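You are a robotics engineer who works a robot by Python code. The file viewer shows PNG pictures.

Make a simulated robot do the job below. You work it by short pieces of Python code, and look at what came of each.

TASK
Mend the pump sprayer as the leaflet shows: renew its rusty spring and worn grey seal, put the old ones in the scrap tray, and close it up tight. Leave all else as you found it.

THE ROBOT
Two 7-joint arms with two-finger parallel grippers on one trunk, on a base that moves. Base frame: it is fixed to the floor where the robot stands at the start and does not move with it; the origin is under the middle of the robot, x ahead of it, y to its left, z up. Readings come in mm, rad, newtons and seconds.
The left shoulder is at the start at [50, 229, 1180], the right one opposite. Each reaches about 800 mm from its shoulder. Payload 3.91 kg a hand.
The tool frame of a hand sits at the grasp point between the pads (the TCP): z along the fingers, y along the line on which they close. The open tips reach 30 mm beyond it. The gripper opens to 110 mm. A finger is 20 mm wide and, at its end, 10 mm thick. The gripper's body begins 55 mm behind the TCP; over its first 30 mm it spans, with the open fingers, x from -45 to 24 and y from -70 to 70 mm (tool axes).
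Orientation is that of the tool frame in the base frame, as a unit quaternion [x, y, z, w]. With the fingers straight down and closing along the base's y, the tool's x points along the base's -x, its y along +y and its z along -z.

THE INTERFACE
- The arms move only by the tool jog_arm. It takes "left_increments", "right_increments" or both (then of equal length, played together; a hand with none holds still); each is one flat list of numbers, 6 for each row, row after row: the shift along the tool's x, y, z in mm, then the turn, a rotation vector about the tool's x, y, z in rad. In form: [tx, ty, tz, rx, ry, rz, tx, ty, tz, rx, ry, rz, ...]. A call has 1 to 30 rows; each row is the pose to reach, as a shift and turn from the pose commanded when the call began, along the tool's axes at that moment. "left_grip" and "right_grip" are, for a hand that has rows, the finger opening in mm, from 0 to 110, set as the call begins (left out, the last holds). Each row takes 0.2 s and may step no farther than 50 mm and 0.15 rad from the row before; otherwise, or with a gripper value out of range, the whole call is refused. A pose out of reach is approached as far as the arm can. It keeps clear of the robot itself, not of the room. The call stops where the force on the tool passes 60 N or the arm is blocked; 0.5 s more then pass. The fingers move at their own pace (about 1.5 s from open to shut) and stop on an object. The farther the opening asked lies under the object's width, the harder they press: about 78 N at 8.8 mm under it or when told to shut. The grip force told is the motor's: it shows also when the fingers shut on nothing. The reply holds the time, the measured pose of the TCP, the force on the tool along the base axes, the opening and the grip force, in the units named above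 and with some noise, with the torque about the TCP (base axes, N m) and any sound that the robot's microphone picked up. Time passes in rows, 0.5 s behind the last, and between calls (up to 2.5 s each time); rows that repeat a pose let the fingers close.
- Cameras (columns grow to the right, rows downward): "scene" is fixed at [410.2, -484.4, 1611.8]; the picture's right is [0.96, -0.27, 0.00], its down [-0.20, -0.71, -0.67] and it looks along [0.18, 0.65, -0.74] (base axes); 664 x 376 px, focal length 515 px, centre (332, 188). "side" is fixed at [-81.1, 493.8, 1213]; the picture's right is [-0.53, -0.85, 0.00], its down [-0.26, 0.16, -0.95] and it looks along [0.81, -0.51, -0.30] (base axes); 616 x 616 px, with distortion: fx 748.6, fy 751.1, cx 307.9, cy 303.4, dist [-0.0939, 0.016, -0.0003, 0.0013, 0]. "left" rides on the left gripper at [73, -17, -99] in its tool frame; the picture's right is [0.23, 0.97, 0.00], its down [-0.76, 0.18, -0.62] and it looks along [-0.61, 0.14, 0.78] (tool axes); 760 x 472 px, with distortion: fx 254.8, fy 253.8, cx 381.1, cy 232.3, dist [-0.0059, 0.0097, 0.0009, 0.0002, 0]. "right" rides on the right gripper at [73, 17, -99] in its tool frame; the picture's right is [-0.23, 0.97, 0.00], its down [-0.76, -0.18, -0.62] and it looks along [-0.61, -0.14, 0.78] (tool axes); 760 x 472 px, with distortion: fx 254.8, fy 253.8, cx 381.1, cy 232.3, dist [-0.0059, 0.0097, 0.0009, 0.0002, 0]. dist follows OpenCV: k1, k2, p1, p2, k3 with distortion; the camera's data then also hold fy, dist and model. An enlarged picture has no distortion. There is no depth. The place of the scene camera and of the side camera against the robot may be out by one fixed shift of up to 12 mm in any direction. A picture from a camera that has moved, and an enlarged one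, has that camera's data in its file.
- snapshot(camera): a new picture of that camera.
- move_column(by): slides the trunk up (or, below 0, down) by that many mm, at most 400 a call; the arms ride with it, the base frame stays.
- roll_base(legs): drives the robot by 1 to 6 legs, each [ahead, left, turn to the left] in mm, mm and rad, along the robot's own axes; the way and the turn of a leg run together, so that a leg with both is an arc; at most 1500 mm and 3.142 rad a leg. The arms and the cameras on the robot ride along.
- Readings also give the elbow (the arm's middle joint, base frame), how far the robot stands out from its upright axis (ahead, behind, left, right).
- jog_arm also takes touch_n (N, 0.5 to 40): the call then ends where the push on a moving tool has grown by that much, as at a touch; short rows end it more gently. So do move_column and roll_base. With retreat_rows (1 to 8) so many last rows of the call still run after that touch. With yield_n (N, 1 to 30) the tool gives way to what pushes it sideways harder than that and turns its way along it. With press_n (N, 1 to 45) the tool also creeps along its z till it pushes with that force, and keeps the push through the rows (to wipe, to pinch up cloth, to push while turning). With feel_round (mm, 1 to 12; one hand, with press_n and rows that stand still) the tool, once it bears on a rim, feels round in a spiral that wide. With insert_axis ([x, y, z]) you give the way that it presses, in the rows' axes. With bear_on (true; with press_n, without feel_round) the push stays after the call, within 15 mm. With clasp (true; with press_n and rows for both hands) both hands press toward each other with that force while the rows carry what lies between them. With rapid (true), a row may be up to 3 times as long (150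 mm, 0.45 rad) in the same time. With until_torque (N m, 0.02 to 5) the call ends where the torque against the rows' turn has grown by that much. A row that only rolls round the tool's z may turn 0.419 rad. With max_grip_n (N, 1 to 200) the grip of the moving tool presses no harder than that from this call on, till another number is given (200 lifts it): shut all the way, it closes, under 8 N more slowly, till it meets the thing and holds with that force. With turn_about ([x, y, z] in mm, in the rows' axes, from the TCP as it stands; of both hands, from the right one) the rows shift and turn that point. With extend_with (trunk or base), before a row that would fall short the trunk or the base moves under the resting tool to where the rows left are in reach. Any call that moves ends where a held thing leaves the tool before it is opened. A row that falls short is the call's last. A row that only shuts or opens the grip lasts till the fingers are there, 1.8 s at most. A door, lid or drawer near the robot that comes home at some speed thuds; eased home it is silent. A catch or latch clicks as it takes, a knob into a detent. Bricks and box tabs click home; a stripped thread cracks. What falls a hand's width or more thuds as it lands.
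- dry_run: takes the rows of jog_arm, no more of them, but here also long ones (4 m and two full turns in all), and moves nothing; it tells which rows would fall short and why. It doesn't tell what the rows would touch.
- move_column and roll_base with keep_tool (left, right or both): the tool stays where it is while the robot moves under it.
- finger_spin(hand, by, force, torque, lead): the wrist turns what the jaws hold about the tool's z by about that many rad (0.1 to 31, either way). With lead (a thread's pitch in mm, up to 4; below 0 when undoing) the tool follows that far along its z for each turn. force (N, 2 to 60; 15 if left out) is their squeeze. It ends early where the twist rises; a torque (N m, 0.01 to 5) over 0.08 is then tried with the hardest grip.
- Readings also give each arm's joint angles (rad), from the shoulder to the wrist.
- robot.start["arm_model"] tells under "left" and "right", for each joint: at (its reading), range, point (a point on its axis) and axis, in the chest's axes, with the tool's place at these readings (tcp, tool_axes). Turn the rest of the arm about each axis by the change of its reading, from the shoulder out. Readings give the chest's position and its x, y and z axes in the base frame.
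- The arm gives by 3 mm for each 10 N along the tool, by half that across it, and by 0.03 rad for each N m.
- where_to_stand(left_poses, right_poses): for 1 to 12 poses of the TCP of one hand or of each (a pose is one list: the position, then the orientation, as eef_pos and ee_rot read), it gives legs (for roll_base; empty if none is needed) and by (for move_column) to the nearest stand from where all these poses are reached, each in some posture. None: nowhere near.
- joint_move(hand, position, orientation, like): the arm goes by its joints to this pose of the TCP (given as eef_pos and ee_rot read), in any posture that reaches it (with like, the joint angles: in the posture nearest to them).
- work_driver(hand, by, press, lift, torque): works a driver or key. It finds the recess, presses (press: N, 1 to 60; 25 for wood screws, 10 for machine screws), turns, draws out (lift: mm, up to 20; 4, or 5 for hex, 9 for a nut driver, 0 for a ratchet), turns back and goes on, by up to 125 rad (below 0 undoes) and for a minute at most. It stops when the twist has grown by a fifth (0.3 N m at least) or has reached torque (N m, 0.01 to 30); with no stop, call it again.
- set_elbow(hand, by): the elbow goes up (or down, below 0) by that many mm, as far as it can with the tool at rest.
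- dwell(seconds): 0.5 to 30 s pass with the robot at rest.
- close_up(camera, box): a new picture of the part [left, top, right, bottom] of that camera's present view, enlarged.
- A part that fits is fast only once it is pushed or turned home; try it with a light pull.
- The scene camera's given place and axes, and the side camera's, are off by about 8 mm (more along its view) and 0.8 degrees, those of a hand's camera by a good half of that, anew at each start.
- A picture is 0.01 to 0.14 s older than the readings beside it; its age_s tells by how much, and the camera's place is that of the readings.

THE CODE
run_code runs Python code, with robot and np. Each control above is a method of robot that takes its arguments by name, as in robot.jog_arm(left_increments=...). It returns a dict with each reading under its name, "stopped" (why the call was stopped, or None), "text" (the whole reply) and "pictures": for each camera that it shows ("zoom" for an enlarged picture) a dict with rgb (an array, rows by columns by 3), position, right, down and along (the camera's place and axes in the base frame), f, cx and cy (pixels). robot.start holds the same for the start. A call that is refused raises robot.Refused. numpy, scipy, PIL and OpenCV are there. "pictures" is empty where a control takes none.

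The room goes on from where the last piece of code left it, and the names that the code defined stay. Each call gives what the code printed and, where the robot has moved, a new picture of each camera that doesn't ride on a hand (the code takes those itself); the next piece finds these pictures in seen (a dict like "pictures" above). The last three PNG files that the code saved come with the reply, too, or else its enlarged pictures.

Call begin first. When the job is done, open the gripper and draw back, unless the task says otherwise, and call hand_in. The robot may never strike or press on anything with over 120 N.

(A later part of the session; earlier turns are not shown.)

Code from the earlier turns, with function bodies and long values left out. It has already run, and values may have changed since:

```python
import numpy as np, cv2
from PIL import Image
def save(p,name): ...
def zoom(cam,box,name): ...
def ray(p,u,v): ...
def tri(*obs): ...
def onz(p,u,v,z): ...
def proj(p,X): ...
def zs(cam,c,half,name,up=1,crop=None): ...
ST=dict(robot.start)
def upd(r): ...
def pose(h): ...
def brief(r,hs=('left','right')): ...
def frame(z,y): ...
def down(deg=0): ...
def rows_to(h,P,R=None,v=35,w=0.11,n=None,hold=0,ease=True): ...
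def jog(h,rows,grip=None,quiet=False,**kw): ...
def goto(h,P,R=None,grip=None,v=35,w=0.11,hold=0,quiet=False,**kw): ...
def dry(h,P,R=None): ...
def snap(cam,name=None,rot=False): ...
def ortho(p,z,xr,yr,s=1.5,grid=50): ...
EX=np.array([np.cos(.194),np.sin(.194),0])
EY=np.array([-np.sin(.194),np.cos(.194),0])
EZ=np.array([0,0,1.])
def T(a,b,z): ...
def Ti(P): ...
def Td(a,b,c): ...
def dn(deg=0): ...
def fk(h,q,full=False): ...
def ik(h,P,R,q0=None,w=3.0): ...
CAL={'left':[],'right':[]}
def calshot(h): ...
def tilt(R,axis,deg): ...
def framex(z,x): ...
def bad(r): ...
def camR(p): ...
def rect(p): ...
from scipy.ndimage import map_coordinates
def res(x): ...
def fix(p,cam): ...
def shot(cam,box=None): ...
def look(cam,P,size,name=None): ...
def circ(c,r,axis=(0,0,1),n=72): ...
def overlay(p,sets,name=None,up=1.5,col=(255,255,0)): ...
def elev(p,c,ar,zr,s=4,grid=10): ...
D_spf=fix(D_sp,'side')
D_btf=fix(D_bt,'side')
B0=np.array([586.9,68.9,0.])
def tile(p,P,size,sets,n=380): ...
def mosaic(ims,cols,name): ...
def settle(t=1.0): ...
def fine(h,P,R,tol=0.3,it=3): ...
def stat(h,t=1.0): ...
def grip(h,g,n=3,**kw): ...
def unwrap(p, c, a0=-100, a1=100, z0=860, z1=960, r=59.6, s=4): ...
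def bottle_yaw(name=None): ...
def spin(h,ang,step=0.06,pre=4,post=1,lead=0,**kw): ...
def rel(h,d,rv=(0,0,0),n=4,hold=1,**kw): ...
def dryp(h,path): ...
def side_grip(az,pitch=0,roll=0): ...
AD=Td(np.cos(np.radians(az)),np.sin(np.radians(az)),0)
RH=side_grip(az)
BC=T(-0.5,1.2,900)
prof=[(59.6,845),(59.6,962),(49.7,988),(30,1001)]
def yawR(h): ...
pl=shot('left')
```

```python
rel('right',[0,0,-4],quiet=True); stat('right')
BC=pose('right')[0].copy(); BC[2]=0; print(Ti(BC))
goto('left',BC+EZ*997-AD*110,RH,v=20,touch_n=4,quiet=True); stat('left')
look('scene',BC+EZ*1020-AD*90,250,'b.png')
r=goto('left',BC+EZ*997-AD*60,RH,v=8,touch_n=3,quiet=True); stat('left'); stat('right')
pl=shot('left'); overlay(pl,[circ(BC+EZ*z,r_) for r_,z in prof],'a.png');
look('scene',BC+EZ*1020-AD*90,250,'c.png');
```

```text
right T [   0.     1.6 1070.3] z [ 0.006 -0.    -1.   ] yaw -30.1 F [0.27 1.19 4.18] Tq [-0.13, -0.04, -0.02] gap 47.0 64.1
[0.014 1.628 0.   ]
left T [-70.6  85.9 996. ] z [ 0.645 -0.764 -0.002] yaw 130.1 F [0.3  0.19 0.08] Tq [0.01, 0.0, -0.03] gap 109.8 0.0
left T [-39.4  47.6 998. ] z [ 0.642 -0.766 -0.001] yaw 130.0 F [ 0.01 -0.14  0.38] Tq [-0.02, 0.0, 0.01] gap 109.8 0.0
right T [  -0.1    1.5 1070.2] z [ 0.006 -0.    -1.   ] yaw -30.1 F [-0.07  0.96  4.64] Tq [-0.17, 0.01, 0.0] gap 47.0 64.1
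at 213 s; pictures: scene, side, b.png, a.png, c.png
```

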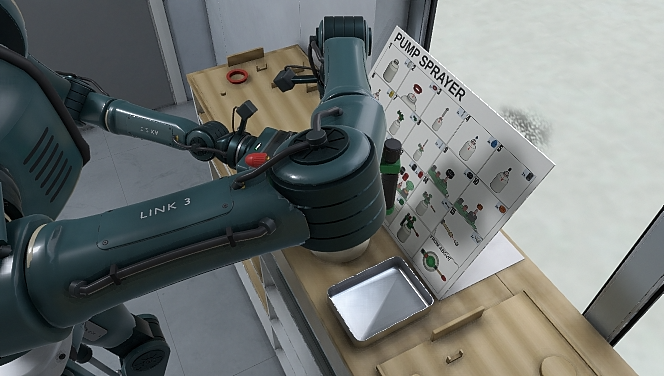

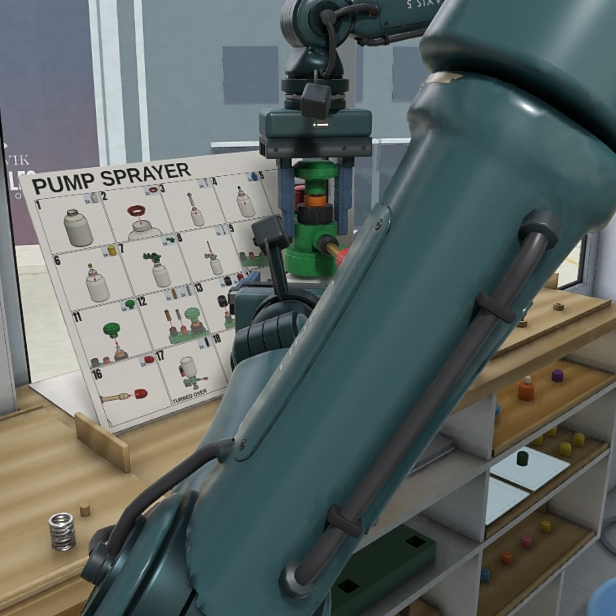

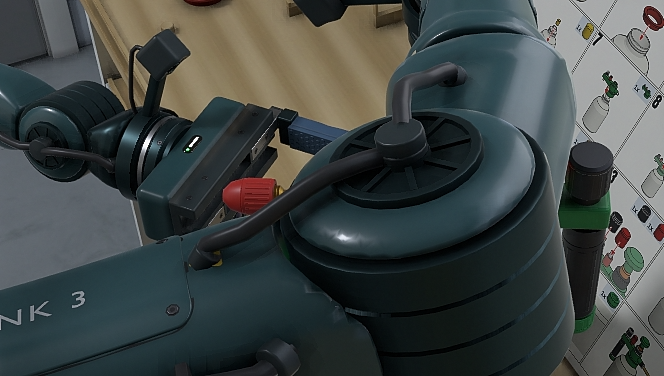

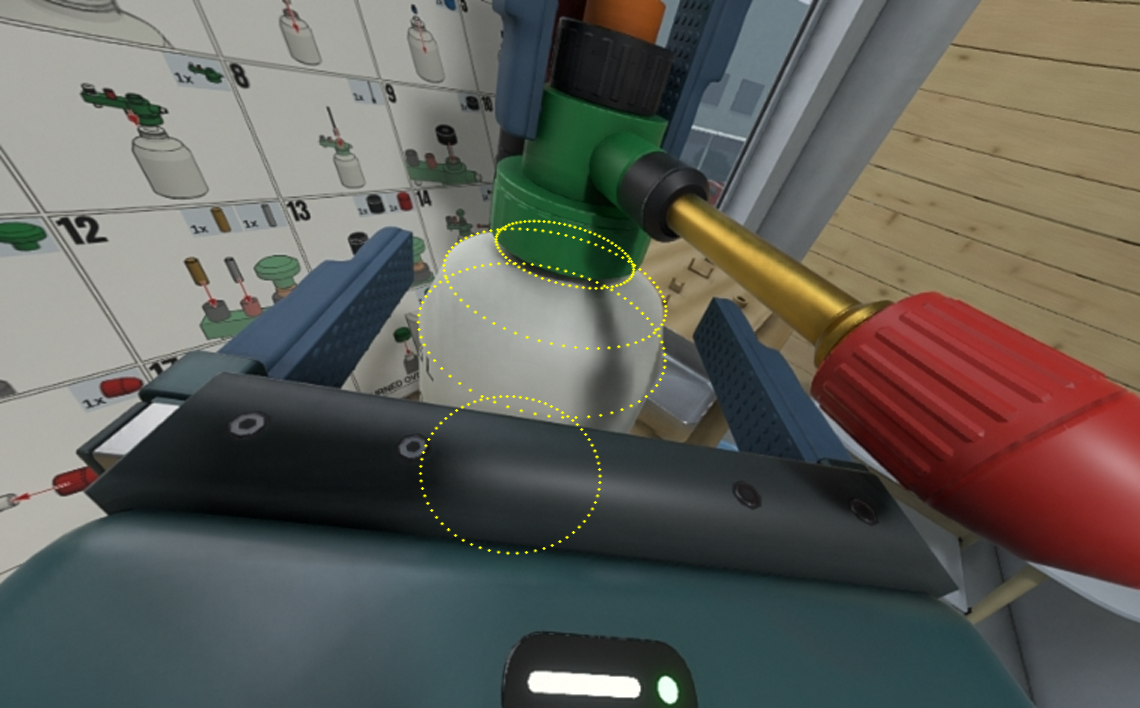

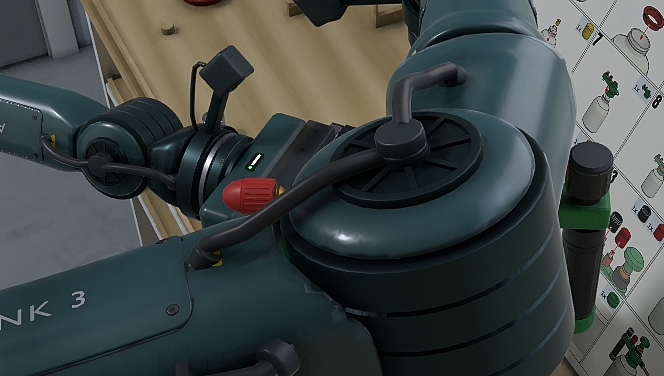

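```python
r=goto('left',BC+EZ*997-AD*16,RH,v=6,touch_n=3,quiet=True); print(r['stopped']); stat('left')
r=goto('left',BC+EZ*988-AD*16,RH,v=2,touch_n=3,quiet=True); print(r['stopped']); stat('left'); stat('right')
print('along',(pose('left')[0]-BC)@AD,'lat',(pose('left')[0]-BC)@np.cross(AD,EZ))
grip('left',90,n=6,max_grip_n=30,quiet=True); stat('left'); stat('right')
if ST['left_finger_gap']>99:
    grip('left',90,n=6,max_grip_n=60,quiet=True); stat('left'); stat('right')
pl=shot('left'); overlay(pl,[circ(BC+EZ*z,r_) for r_,z in prof],'a.png'); PL_hold0=pl
```

```text
None
left T [-10.4  12.8 996.4] z [ 0.645 -0.764  0.004] yaw 130.1 F [ 0.22  0.13 -0.03] Tq [0.0, 0.03, 0.01] gap 109.8 0.0
None
left T [-12.   14.3 990.2] z [ 0.641 -0.767 -0.005] yaw 129.9 F [-0.38  0.01 -0.04] Tq [-0.01, -0.01, 0.03] gap 109.8 0.0
right T [  -0.1    1.5 1070.2] z [ 0.004 -0.001 -1.   ] yaw -30.1 F [0.34 1.27 4.45] Tq [-0.15, 0.02, -0.01] gap 47.0 64.2
along -17.393762671003547 lat 1.0521502482082816
left T [ -9.2  14.8 989.2] z [ 0.641 -0.767 -0.005] yaw 129.9 F [-1.74  0.02  0.12] Tq [0.0, 0.06, -0.02] gap 103.9 27.6
right T [   0.1    1.2 1070.2] z [ 0.004 -0.001 -1.   ] yaw -30.1 F [1.08 0.81 4.13] Tq [-0.2, 0.04, -0.04] gap 47.0 64.1
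left T [-10.3  13.9 991.3] z [ 0.644 -0.765  0.008] yaw 130.1 F [-0.49 -0.7   2.88] Tq [-0.06, -0.06, 0.04] gap 101.6 50.7
right T [  -0.2    1.4 1070.1] z [ 0.006 -0.002 -1.   ] yaw -30.1 F [0.69 1.4  4.18] Tq [-0.2, -0.01, -0.05] gap 47.0 64.4
at 227 s; pictures: scene, side, a.png
```

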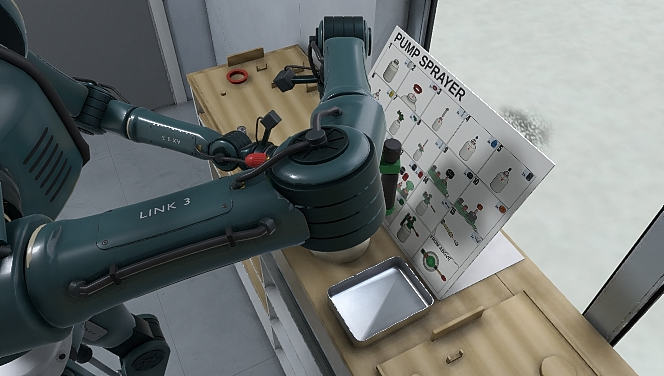

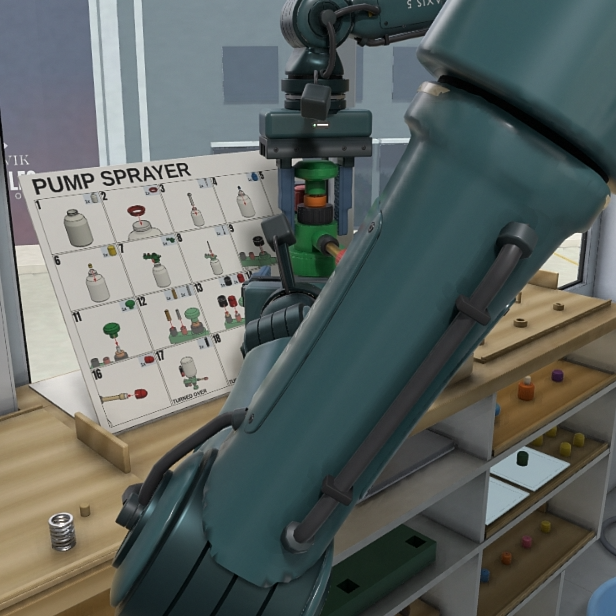

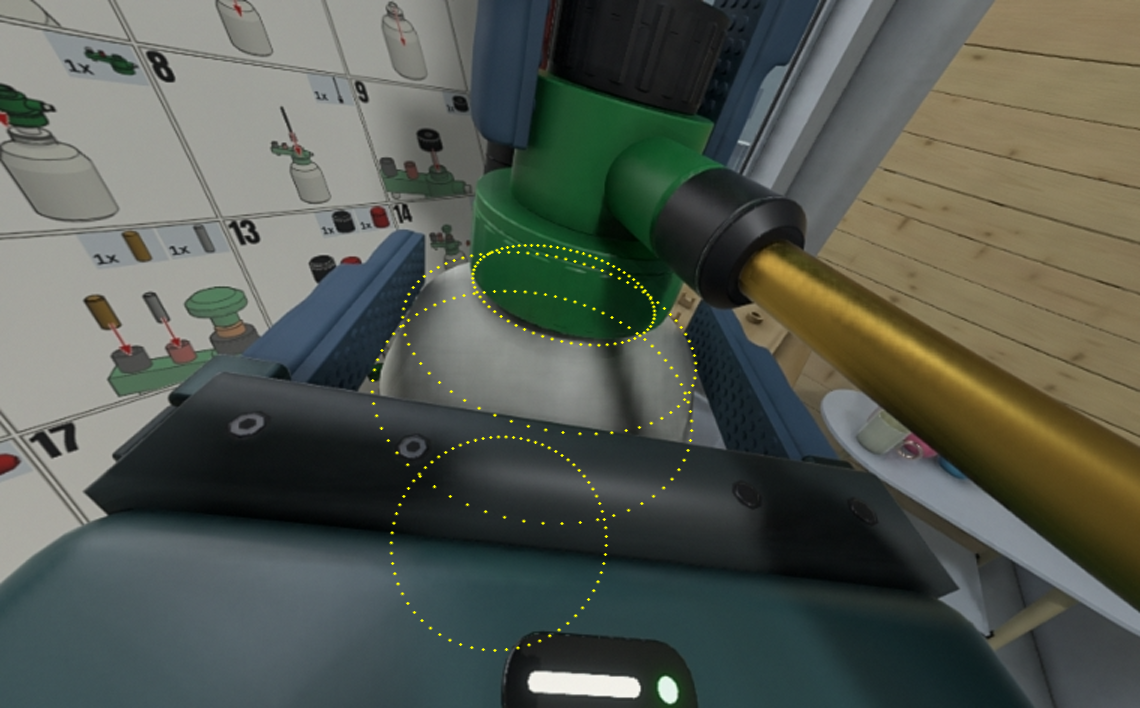

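```python
rel('left',[0,0,-2.5],n=2,quiet=True); stat('left')
def line(r):
    print('yawR %.1f yawL %.1f'%(yawR('right'),yawR('left')),'zR',r['right_eef_pos'][2],'zL',r['left_eef_pos'][2],'TzR',r['right_wrist_torque'][2],'TzL',r['left_wrist_torque'][2],'FzR',r['right_force'][2],'FL',r['left_force'],'gaps',r['left_finger_gap'],r['right_finger_gap'],r['stopped'],[l for l in r['text'].split('\n') if 'sound' in l or 'heard' in l or 'leant' in l])
for i in range(8):
    r=spin('right',-0.04,step=0.02,pre=0,post=0,quiet=True); line(r)
    if r['stopped'] or abs(r['right_wrist_torque'][2])>2.2 or r['left_finger_gap']<98: break
pl=shot('left'); save(pl,'a.png')
```

```text
left T [-10.3  13.9 991.3] z [ 0.643 -0.766  0.011] yaw 130.0 F [-1.53 -1.24  5.71] Tq [-0.04, -0.06, 0.03] gap 101.6 50.4
yawR -29.4 yawL 130.7 zR 1070.1 zL 991.3 TzR -0.76 TzL 0.48 FzR 4.1 FL [-2.4, -5.3, 5.8] gaps 101.6 47.0 None []
yawR -28.0 yawL 131.4 zR 1071.3 zL 991.3 TzR -1.26 TzL 0.89 FzR 0.5 FL [-4.8, -6.7, 9.4] gaps 101.5 47.2 None []
yawR -26.2 yawL 131.7 zR 1071.3 zL 991.3 TzR -1.27 TzL 1.03 FzR 1.0 FL [-6.2, -6.6, 9.2] gaps 101.5 47.2 None []
yawR -23.7 yawL 131.7 zR 1071.3 zL 991.3 TzR -1.11 TzL 0.96 FzR 0.9 FL [-5.0, -5.3, 10.8] gaps 101.5 47.2 None []
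yawR -20.6 yawL 131.7 zR 1071.3 zL 991.3 TzR -0.89 TzL 0.79 FzR 1.8 FL [-4.8, -5.0, 8.5] gaps 101.5 46.8 None []
yawR -17.0 yawL 131.1 zR 1071.3 zL 991.4 TzR -0.46 TzL 0.57 FzR 3.4 FL [-1.8, -2.2, 8.0] gaps 101.5 46.4 None []
yawR -14.9 yawL 130.7 zR 1071.3 zL 991.5 TzR -0.25 TzL 0.31 FzR 1.1 FL [-2.4, -2.0, 6.7] gaps 101.5 46.1 None []
yawR -12.9 yawL 130.6 zR 1071.5 zL 991.6 TzR -0.49 TzL 0.32 FzR 1.1 FL [-3.1, -3.7, 8.1] gaps 101.5 46.1 None []
at 234 s; pictures: scene, side, a.png
```

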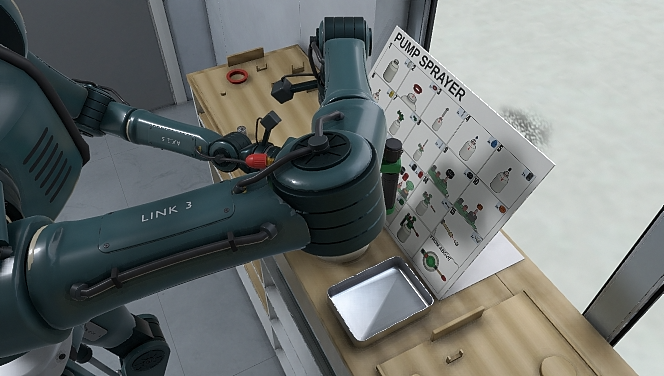

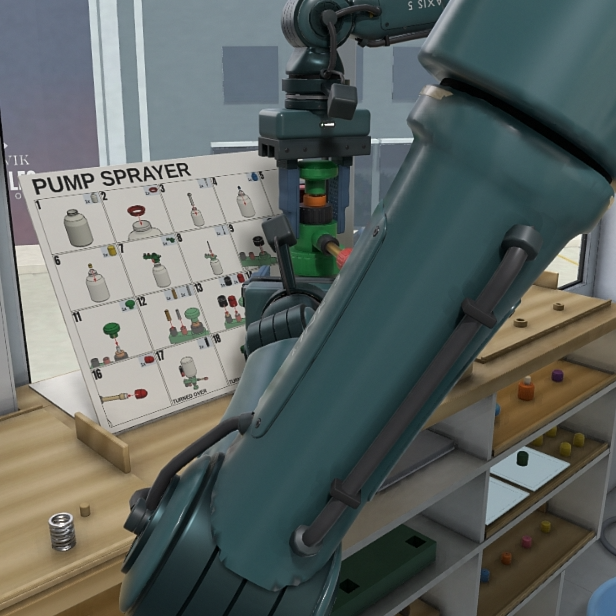

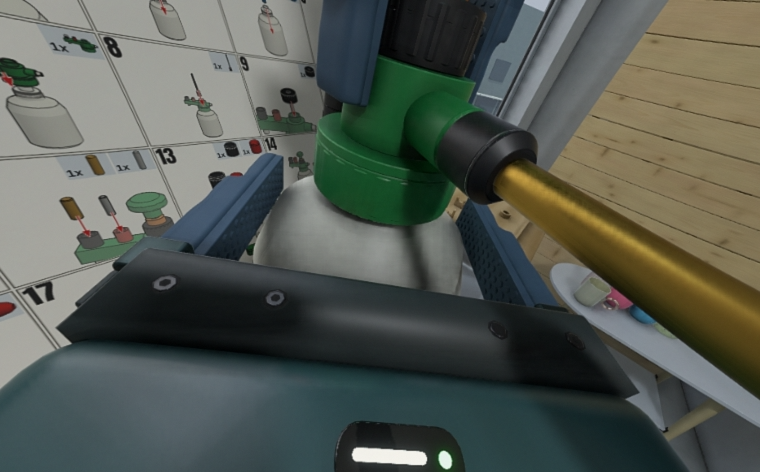

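```python
stat('right'); stat('left')
p=shot('side',[265,145,370,250]); Image.fromarray(elev(p,BC,(-50,50),(1025,1130),8,5)).save('a.png')
Image.fromarray(elev(D_spf,B0,(-50,50),(1025,1130),8,5)).save('b.png')
pr=shot('right'); save(pr,'c.png')
```

```text
right T [   1.6    0.1 1071.4] z [ 0.009  0.006 -1.   ] yaw -12.6 F [3.89 2.98 1.99] Tq [-0.05, -0.03, -0.38] gap 46.1 73.3
left T [ -9.5  13.6 991.5] z [ 0.649 -0.76   0.015] yaw 130.5 F [-2.76 -2.44  7.95] Tq [-0.11, -0.09, 0.38] gap 101.5 49.0
at 236 s; pictures: scene, side, a.png, b.png, c.png
```

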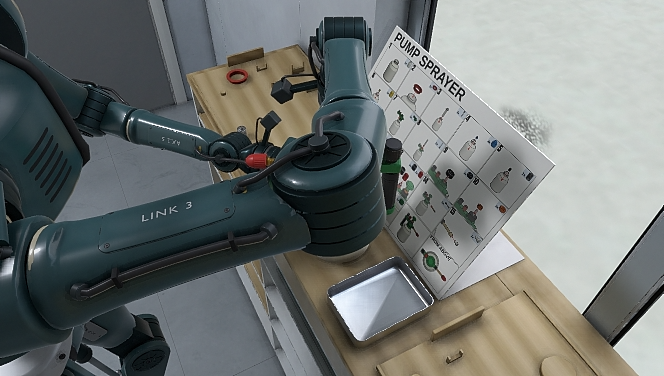

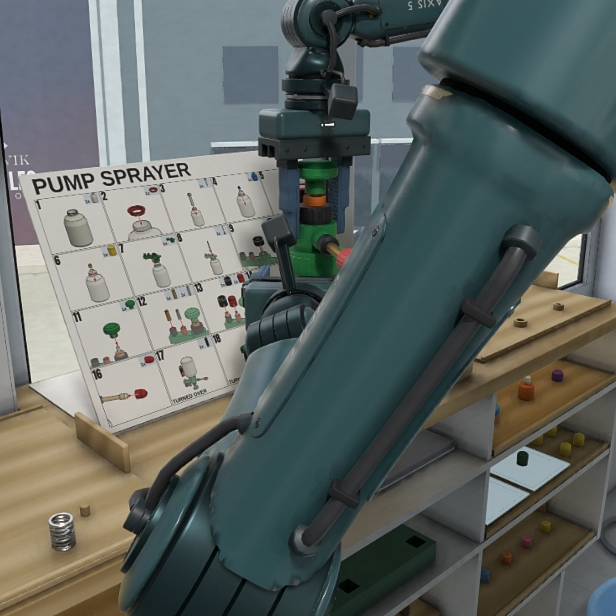

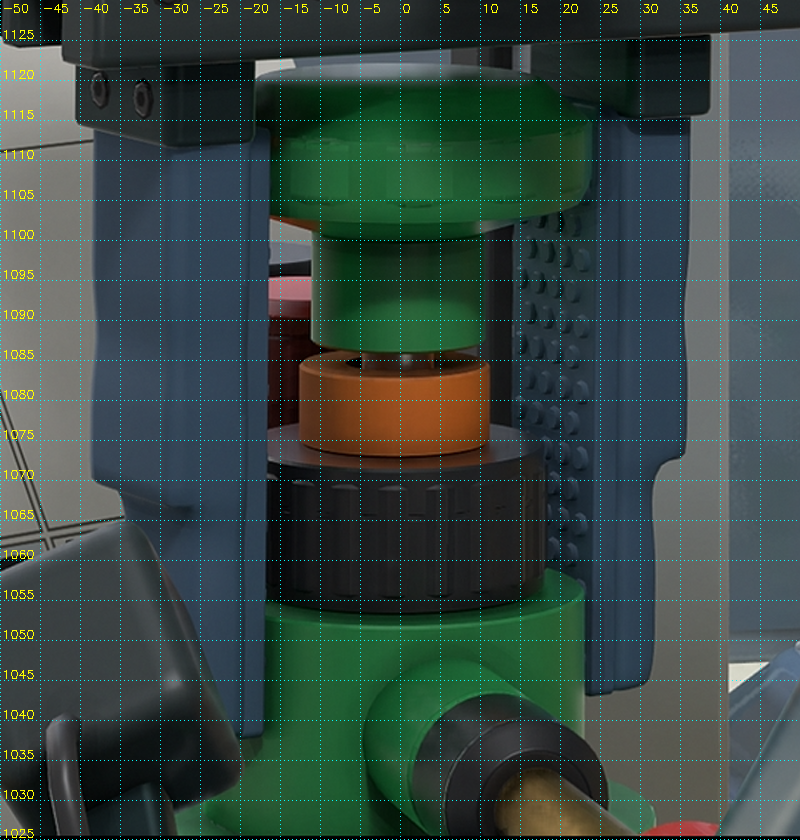

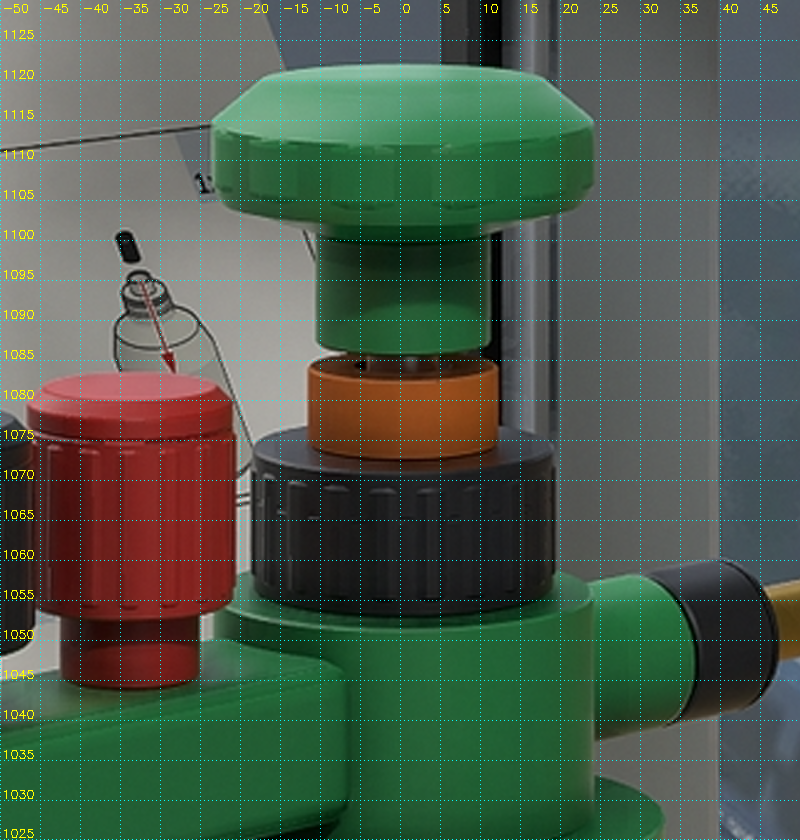

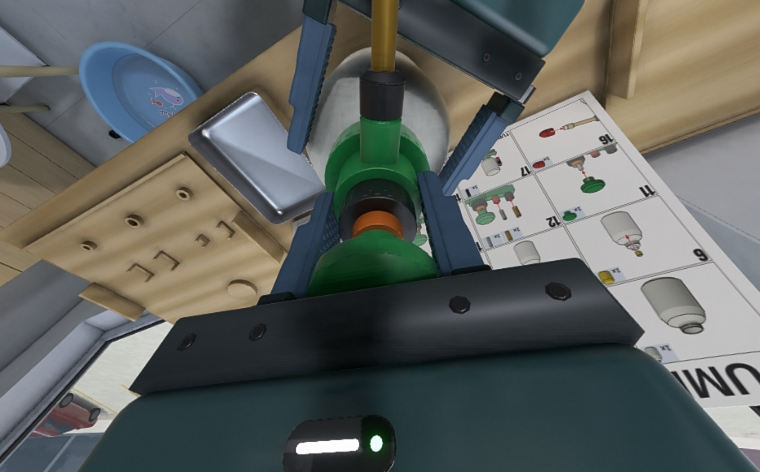

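```python
ims=[]
def knobpic():
    p=shot('side',[265,145,370,250]); c=pose('right')[0]
    U=unwrap(p,c,a0=-45,a1=60,z0=1104,z1=1117,r=24,s=10); U=U.astype('f4'); U=(U-cv2.GaussianBlur(U,(0,0),40))*5+128
    return np.clip(U,0,255).astype('u1')
ims.append(knobpic())
for i in range(9):
    r=spin('right',0.04,step=0.02,pre=0,post=0,quiet=True); line(r); ims.append(knobpic())
    if r['stopped'] or abs(r['right_wrist_torque'][2])>1.5 or r['left_finger_gap']<98: break
Image.fromarray(np.vstack(ims)).save('a.png')
```

```text
yawR -13.5 yawL 129.8 zR 1071.3 zL 991.5 TzR 0.2 TzL -0.15 FzR 3.9 FL [0.1, -0.9, 5.9] gaps 101.5 46.1 None []
yawR -15.1 yawL 129.4 zR 1071.3 zL 992.6 TzR 0.49 TzL -0.35 FzR 4.0 FL [0.8, -0.4, 4.8] gaps 101.4 45.9 None []
yawR -16.6 yawL 129.0 zR 1071.3 zL 992.7 TzR 0.71 TzL -0.58 FzR 2.4 FL [1.0, 0.9, 5.9] gaps 101.3 45.9 None []
yawR -18.9 yawL 128.7 zR 1070.6 zL 992.8 TzR 0.93 TzL -0.76 FzR 3.4 FL [1.0, 0.5, 6.5] gaps 100.9 46.0 None []
yawR -20.6 yawL 128.4 zR 1070.6 zL 993.7 TzR 1.04 TzL -0.85 FzR 3.6 FL [-1.3, 0.2, 6.9] gaps 99.5 46.0 None []
yawR -22.6 yawL 128.1 zR 1070.6 zL 993.9 TzR 1.33 TzL -1.08 FzR 5.8 FL [-0.5, -0.1, 8.0] gaps 99.4 46.2 None []
yawR -24.8 yawL 127.8 zR 1070.6 zL 994.2 TzR 1.43 TzL -1.24 FzR 2.7 FL [-0.3, 0.6, 9.1] gaps 99.6 46.2 None []
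yawR -26.9 yawL 127.8 zR 1070.5 zL 995.2 TzR 1.55 TzL -1.29 FzR 5.6 FL [0.1, 0.0, 8.1] gaps 99.0 46.8 None []
at 242 s; pictures: scene, side, a.png
```

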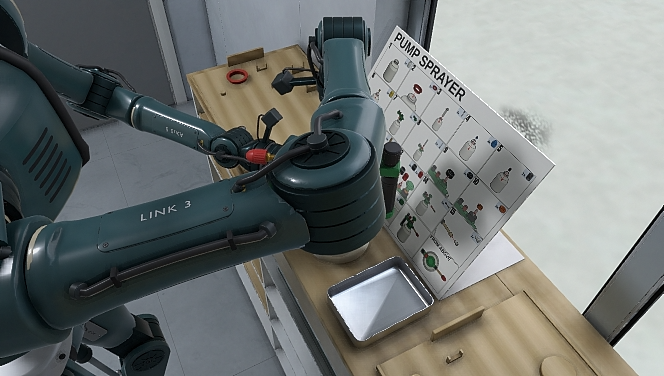

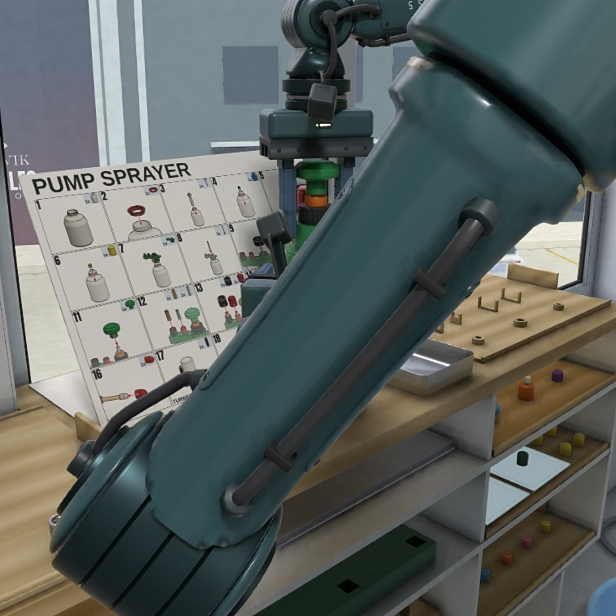

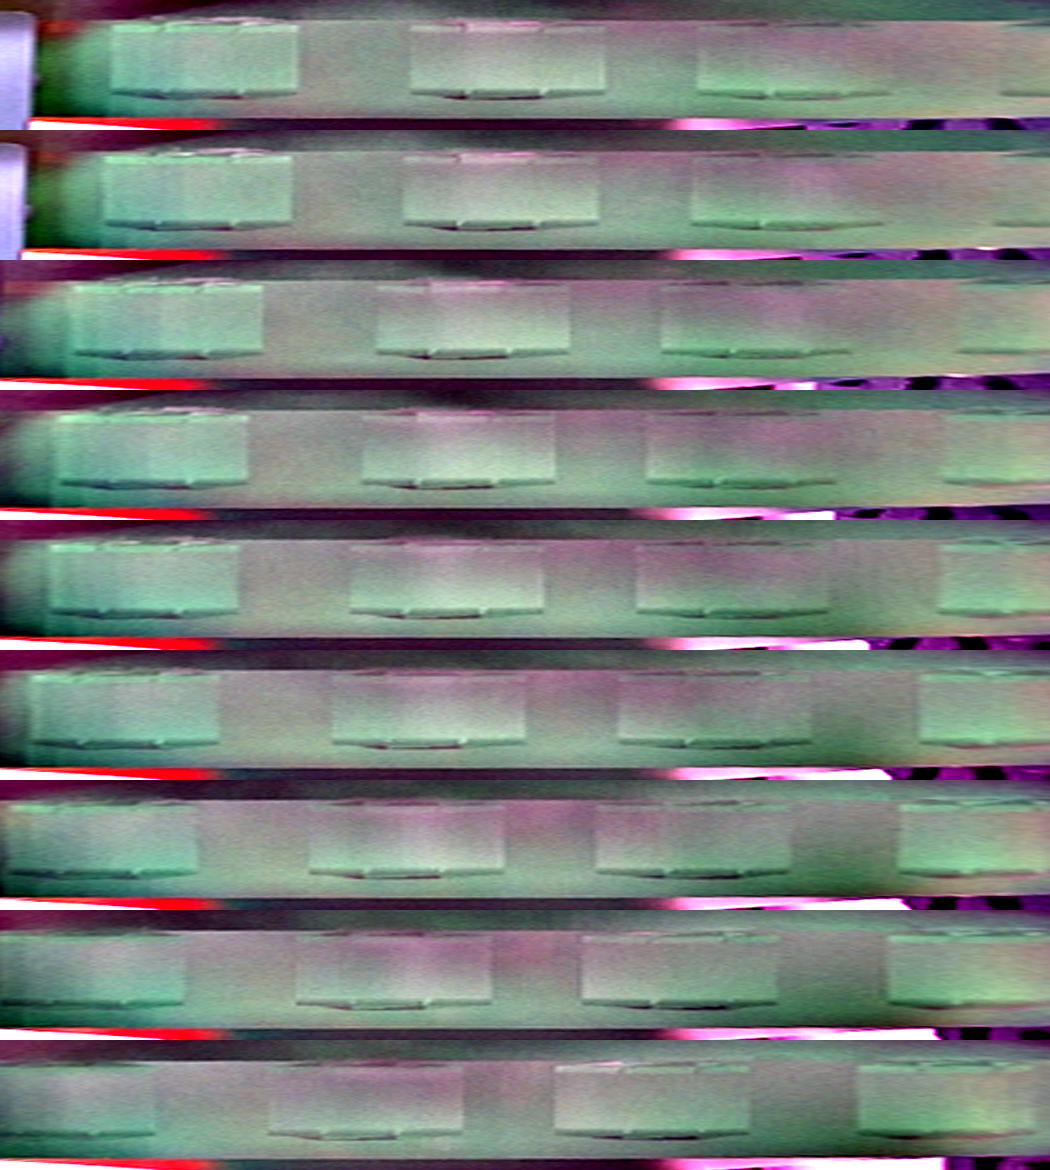

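```python
grip('right',56,n=3,quiet=True); stat('right'); stat('left')
BC=pose('right')[0].copy(); BC[2]=0; print(Ti(BC))
goto('right',BC+EZ*1100,dn(-10),v=8,quiet=True); stat('right')
grip('right',30,n=5,max_grip_n=45,quiet=True); stat('right')
for i in range(8):
    r=spin('right',0.08,step=0.02,pre=0,post=0,quiet=True,until_torque=0.5); line(r)
    if r['stopped'] or abs(r['right_wrist_torque'][2])>0.6: break
p=shot('side',[265,145,370,250]); Image.fromarray(elev(p,BC,(-50,50),(1025,1130),8,5)).save('a.png')
```

```text
right T [   0.2    0.4 1067.6] z [ 0.001  0.002 -1.   ] yaw -30.0 F [ 1.55  1.29 -0.26] Tq [0.01, -0.01, -0.05] gap 55.8 0.5
left T [-11.1  13.2 997.1] z [ 0.639 -0.769  0.02 ] yaw 129.8 F [-3.29 -1.68 12.83] Tq [0.4, -0.68, -0.02] gap 92.8 23.0
[0.175 0.373 0.   ]
right T [   0.8   -1.  1088.7] z [ 0.001  0.004 -1.   ] yaw -16.5 F [-0.35  0.14 -0.03] Tq [0.0, 0.02, 0.02] gap 55.4 0.0
right T [   0.6   -0.1 1088.3] z [ 0.005  0.003 -1.   ] yaw -16.7 F [1.35 2.23 1.39] Tq [-0.01, 0.01, 0.03] gap 46.3 44.8
yawR -21.3 yawL 130.0 zR 1089.3 zL 997.5 TzR 0.01 TzL -0.01 FzR 0.0 FL [-0.2, 0.2, 2.0] gaps 90.3 46.3 None []
yawR -25.7 yawL 130.0 zR 1089.0 zL 997.6 TzR 0.04 TzL 0.01 FzR 0.8 FL [0.7, -1.2, 2.6] gaps 90.4 46.3 None []
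yawR -30.5 yawL 129.8 zR 1089.0 zL 997.5 TzR 0.06 TzL 0.01 FzR 2.7 FL [-0.3, -1.1, 2.4] gaps 90.3 46.3 None []
yawR -34.7 yawL 129.7 zR 1089.1 zL 997.7 TzR -0.04 TzL -0.05 FzR 0.5 FL [-0.2, -3.0, 3.6] gaps 90.4 46.3 None []
yawR -39.7 yawL 129.8 zR 1089.6 zL 997.6 TzR 0.02 TzL -0.02 FzR 2.1 FL [-0.4, -0.9, 2.7] gaps 90.4 46.3 None []
yawR -44.1 yawL 129.9 zR 1089.7 zL 997.6 TzR 0.0 TzL 0.01 FzR 0.3 FL [-1.8, 0.2, 3.3] gaps 90.4 46.3 None []
yawR -48.5 yawL 130.0 zR 1089.8 zL 997.6 TzR -0.03 TzL -0.04 FzR -0.1 FL [-0.3, -0.4, 2.7] gaps 90.4 46.3 None []
yawR -53.1 yawL 129.9 zR 1089.6 zL 997.6 TzR 0.03 TzL -0.05 FzR 0.7 FL [-1.0, -0.1, 4.2] gaps 90.4 46.3 None []
at 259 s; pictures: scene, side, a.png
```

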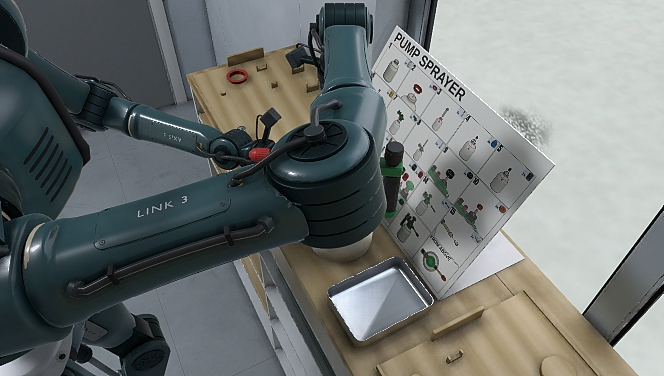

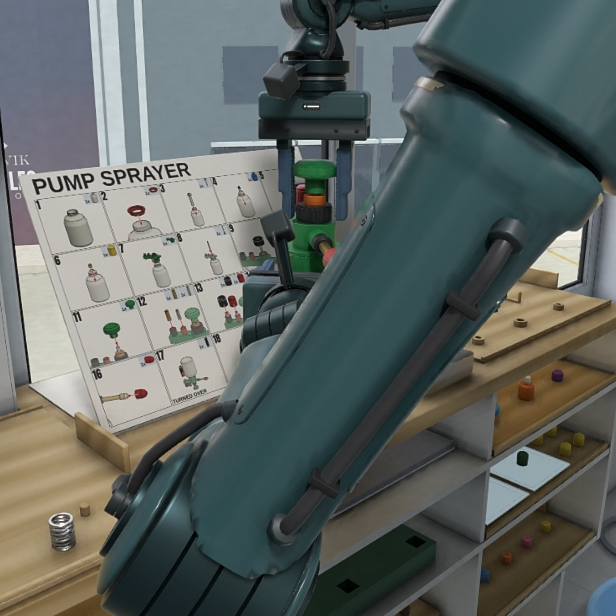

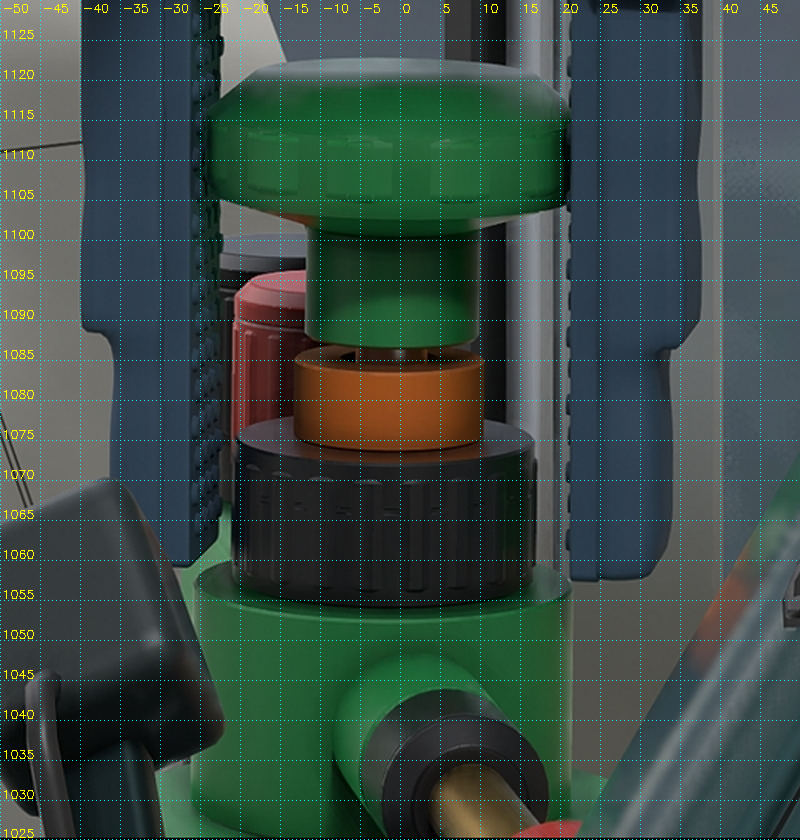

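```python
grip('left',110,n=5,quiet=True); stat('left'); stat('right')
grip('right',60,n=4,quiet=True); stat('right')
goto('right',BC+EZ*1175,pose('right')[1],v=20,quiet=True)
goto('right',BC+EZ*1175,dn(-172),quiet=True); stat('right'); stat('left')
pr=look('right',BC+EZ*1070,190)
def lance_pts(c,az,dz=0):
    d=Td(np.cos(np.radians(az)),np.sin(np.radians(az)),0); c=np.array([c[0],c[1],dz])
    return [np.array([c+d*s+EZ*1046.5 for s in range(25,150,5)]),circ(c-d*44.7+EZ*1088,12.5,n=30),circ(c-d*80+EZ*1088,14.5,n=30)]
overlay(pr,[circ(BC+EZ*1111,24.2),circ(BC+EZ*1029,32.7),circ(BC+EZ*962,59.6)]+lance_pts(BC,147),'a.png')
overlay(D_spf,lance_pts(B0,-89.4),'b.png');
```

```text
left T [ -8.3  13.6 997. ] z [ 0.641 -0.767  0.023] yaw 129.9 F [-0.41 -0.07 -0.57] Tq [0.01, 0.01, -0.01] gap 109.4 0.0
right T [   1.1   -0.7 1089.5] z [ 0.004  0.002 -1.   ] yaw -53.1 F [1.   0.99 2.68] Tq [-0.03, -0.05, 0.02] gap 46.3 44.8
right T [   0.6   -0.6 1087.8] z [ 0.004  0.002 -1.   ] yaw -53.1 F [-0.21  0.16 -0.25] Tq [0.02, -0.01, -0.03] gap 60.5 0.1
right T [  -0.8   -0.8 1176. ] z [ 0.     0.002 -1.   ] yaw -172.4 F [ 0.19 -0.03 -0.15] Tq [0.05, 0.0, 0.0] gap 60.5 0.0
left T [ -8.4  13.5 996.9] z [ 0.641 -0.767  0.023] yaw 129.9 F [-0.22  0.22 -0.11] Tq [0.01, 0.0, 0.02] gap 109.4 0.0
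at 274 s; pictures: scene, side, a.png, b.png
```

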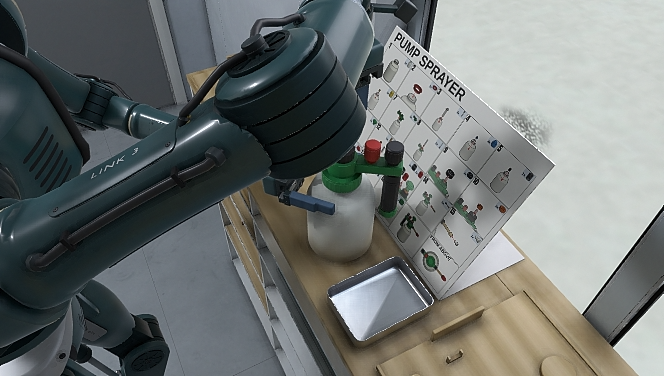

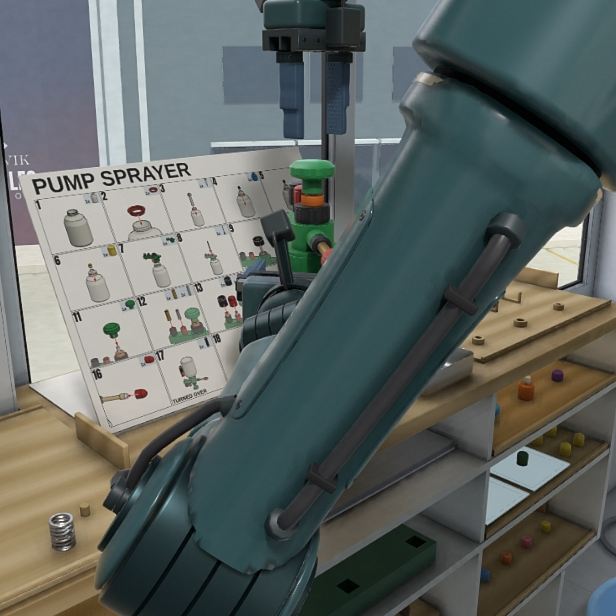

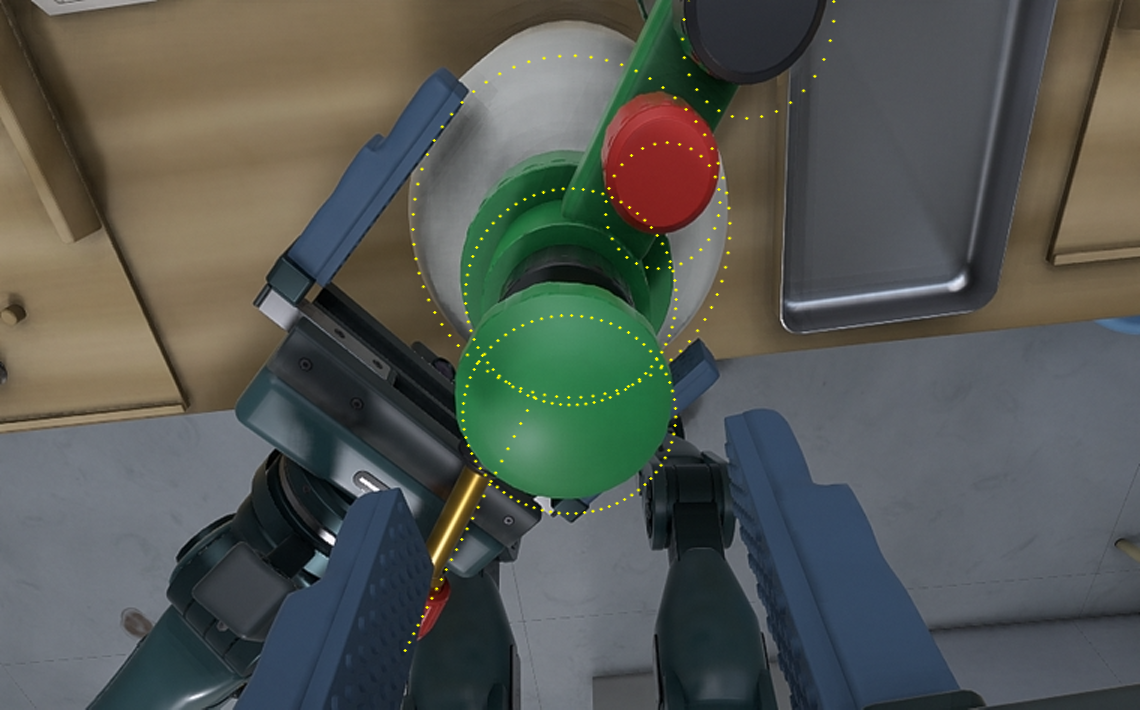

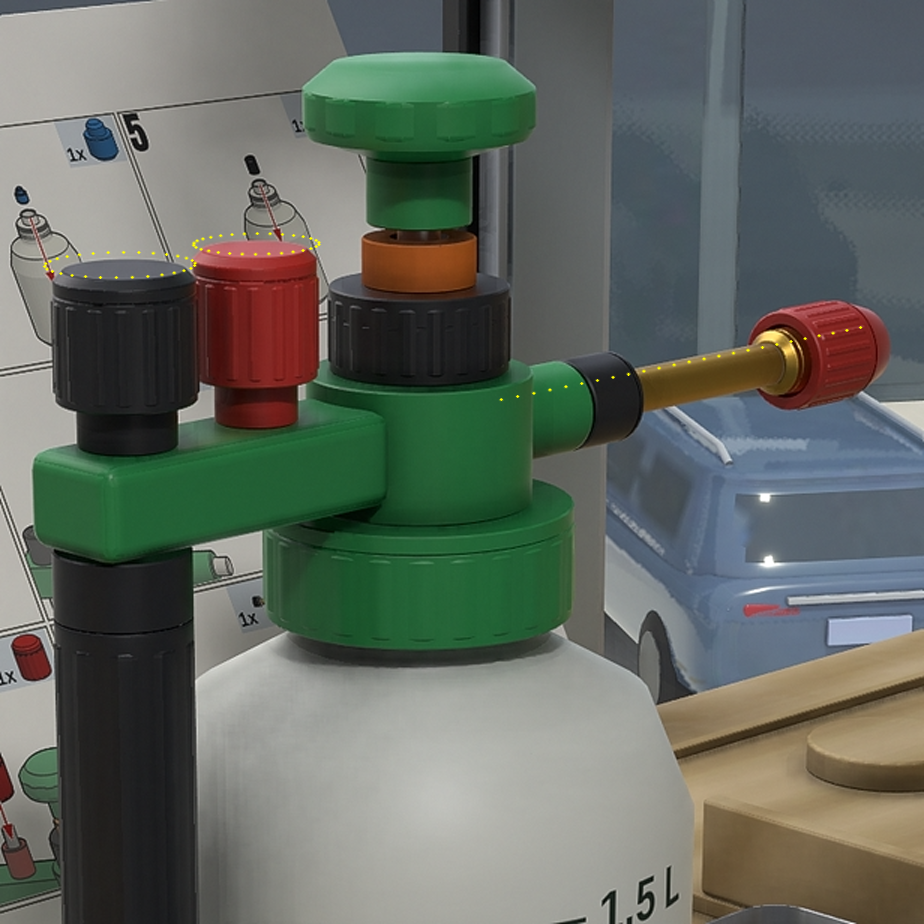

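```python
from scipy.optimize import minimize
def _pp(p,P):
    c=(P-p['position'])@np.stack([p['right'],p['down'],p['along']],1)
    x=c[...,0]/c[...,2]; y=c[...,1]/c[...,2]
    if p.get('dist') is not None:
        k1,k2,p1,p2,k3=p['dist']; r2=x*x+y*y; g=1+k1*r2+k2*r2*r2
        x,y=x*g+2*p1*x*y+p2*(r2+2*x*x), y*g+p1*(r2+2*y*y)+2*p2*x*y
    return p['f']*x+p['cx'], p.get('fy',p['f'])*y+p['cy']
def _samp(im,u,v): return np.stack([map_coordinates(im[...,k],[v,u],order=1,mode='nearest') for k in range(3)],-1)
def _prep(p,s=0.8): return cv2.GaussianBlur(np.sqrt(p['rgb'].astype('f4')),(0,0),s)
def edge_score(p,im,c,r,axis=EZ,dr=0.4,n=120):
    C=circ([0,0,0],1,axis,n); a=_samp(im,*_pp(p,c+C*(r-dr))); b=_samp(im,*_pp(p,c+C*(r+dr)))
    return np.sqrt(np.linalg.norm(a-b,axis=1)+0.02).mean()
def fitxy(ps,c0,circs,span=10,step=1.0):
    if isinstance(ps,dict): ps=[ps]
    ims=[_prep(p) for p in ps]; c0=np.array([c0[0],c0[1],0.])
    def sc(d,dr): return sum(edge_score(p,im,c0+[d[0],d[1],z],r_,dr=dr) for p,im in zip(ps,ims) for r_,z in circs)
    g=np.arange(-span,span+.01,step); best=max(((sc((a,b),step*0.8),a,b) for a in g for b in g))
    o=minimize(lambda d:-sc(d,0.35),best[1:],method='Nelder-Mead',options=dict(initial_simplex=np.array(best[1:])+np.array([[0,0],[.5,0],[0,.5]]),xatol=.02,fatol=1e-4))
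    return c0+[o.x[0],o.x[1],0]
for cs in ([(24.2,1113)],[(32.7,1028)],[(59.6,962)],[(23.7,1056)]): print(cs,Ti(fitxy(pr,BC,cs,12)))
p0=fix(CAL['right'][0][0],'right')
for cs in ([(24.2,1113)],[(32.7,1028)],[(59.6,962)],[(23.7,1056)]): print('ref',cs,Ti(fitxy(p0,B0,cs,4)))
c=fitxy(pr,BC,[(32.7,1028),(59.6,962),(24.2,1113)],12); print(Ti(c))
ps=look('scene',c+EZ*950,260)
overlay(pr,[circ(c+EZ*1113,24.2),circ(c+EZ*1028,32.7),circ(c+EZ*962,59.6)]+lance_pts(c,147,-3),'a.png')
overlay(ps,[circ(c+EZ*845,59.6),circ(c+EZ*1028,32.7),circ(c+EZ*962,59.6)]+lance_pts(c,147,-3),'b.png');
```

```text
[(24.2, 1113)] [5.562 1.061 0.   ]
[(32.7, 1028)] [5.951 1.063 0.   ]
[(59.6, 962)] [6.713 0.889 0.   ]
[(23.7, 1056)] [12.936 -5.38   0.   ]
ref [(24.2, 1113)] [-2.076 -0.233  0.   ]
ref [(32.7, 1028)] [-0.518 -0.426  0.   ]
ref [(59.6, 962)] [-1.354 -0.599  0.   ]
ref [(23.7, 1056)] [-0.223 -0.497  0.   ]
[5.842 1.069 0.   ]
at 274 s; pictures: a.png, b.png
```

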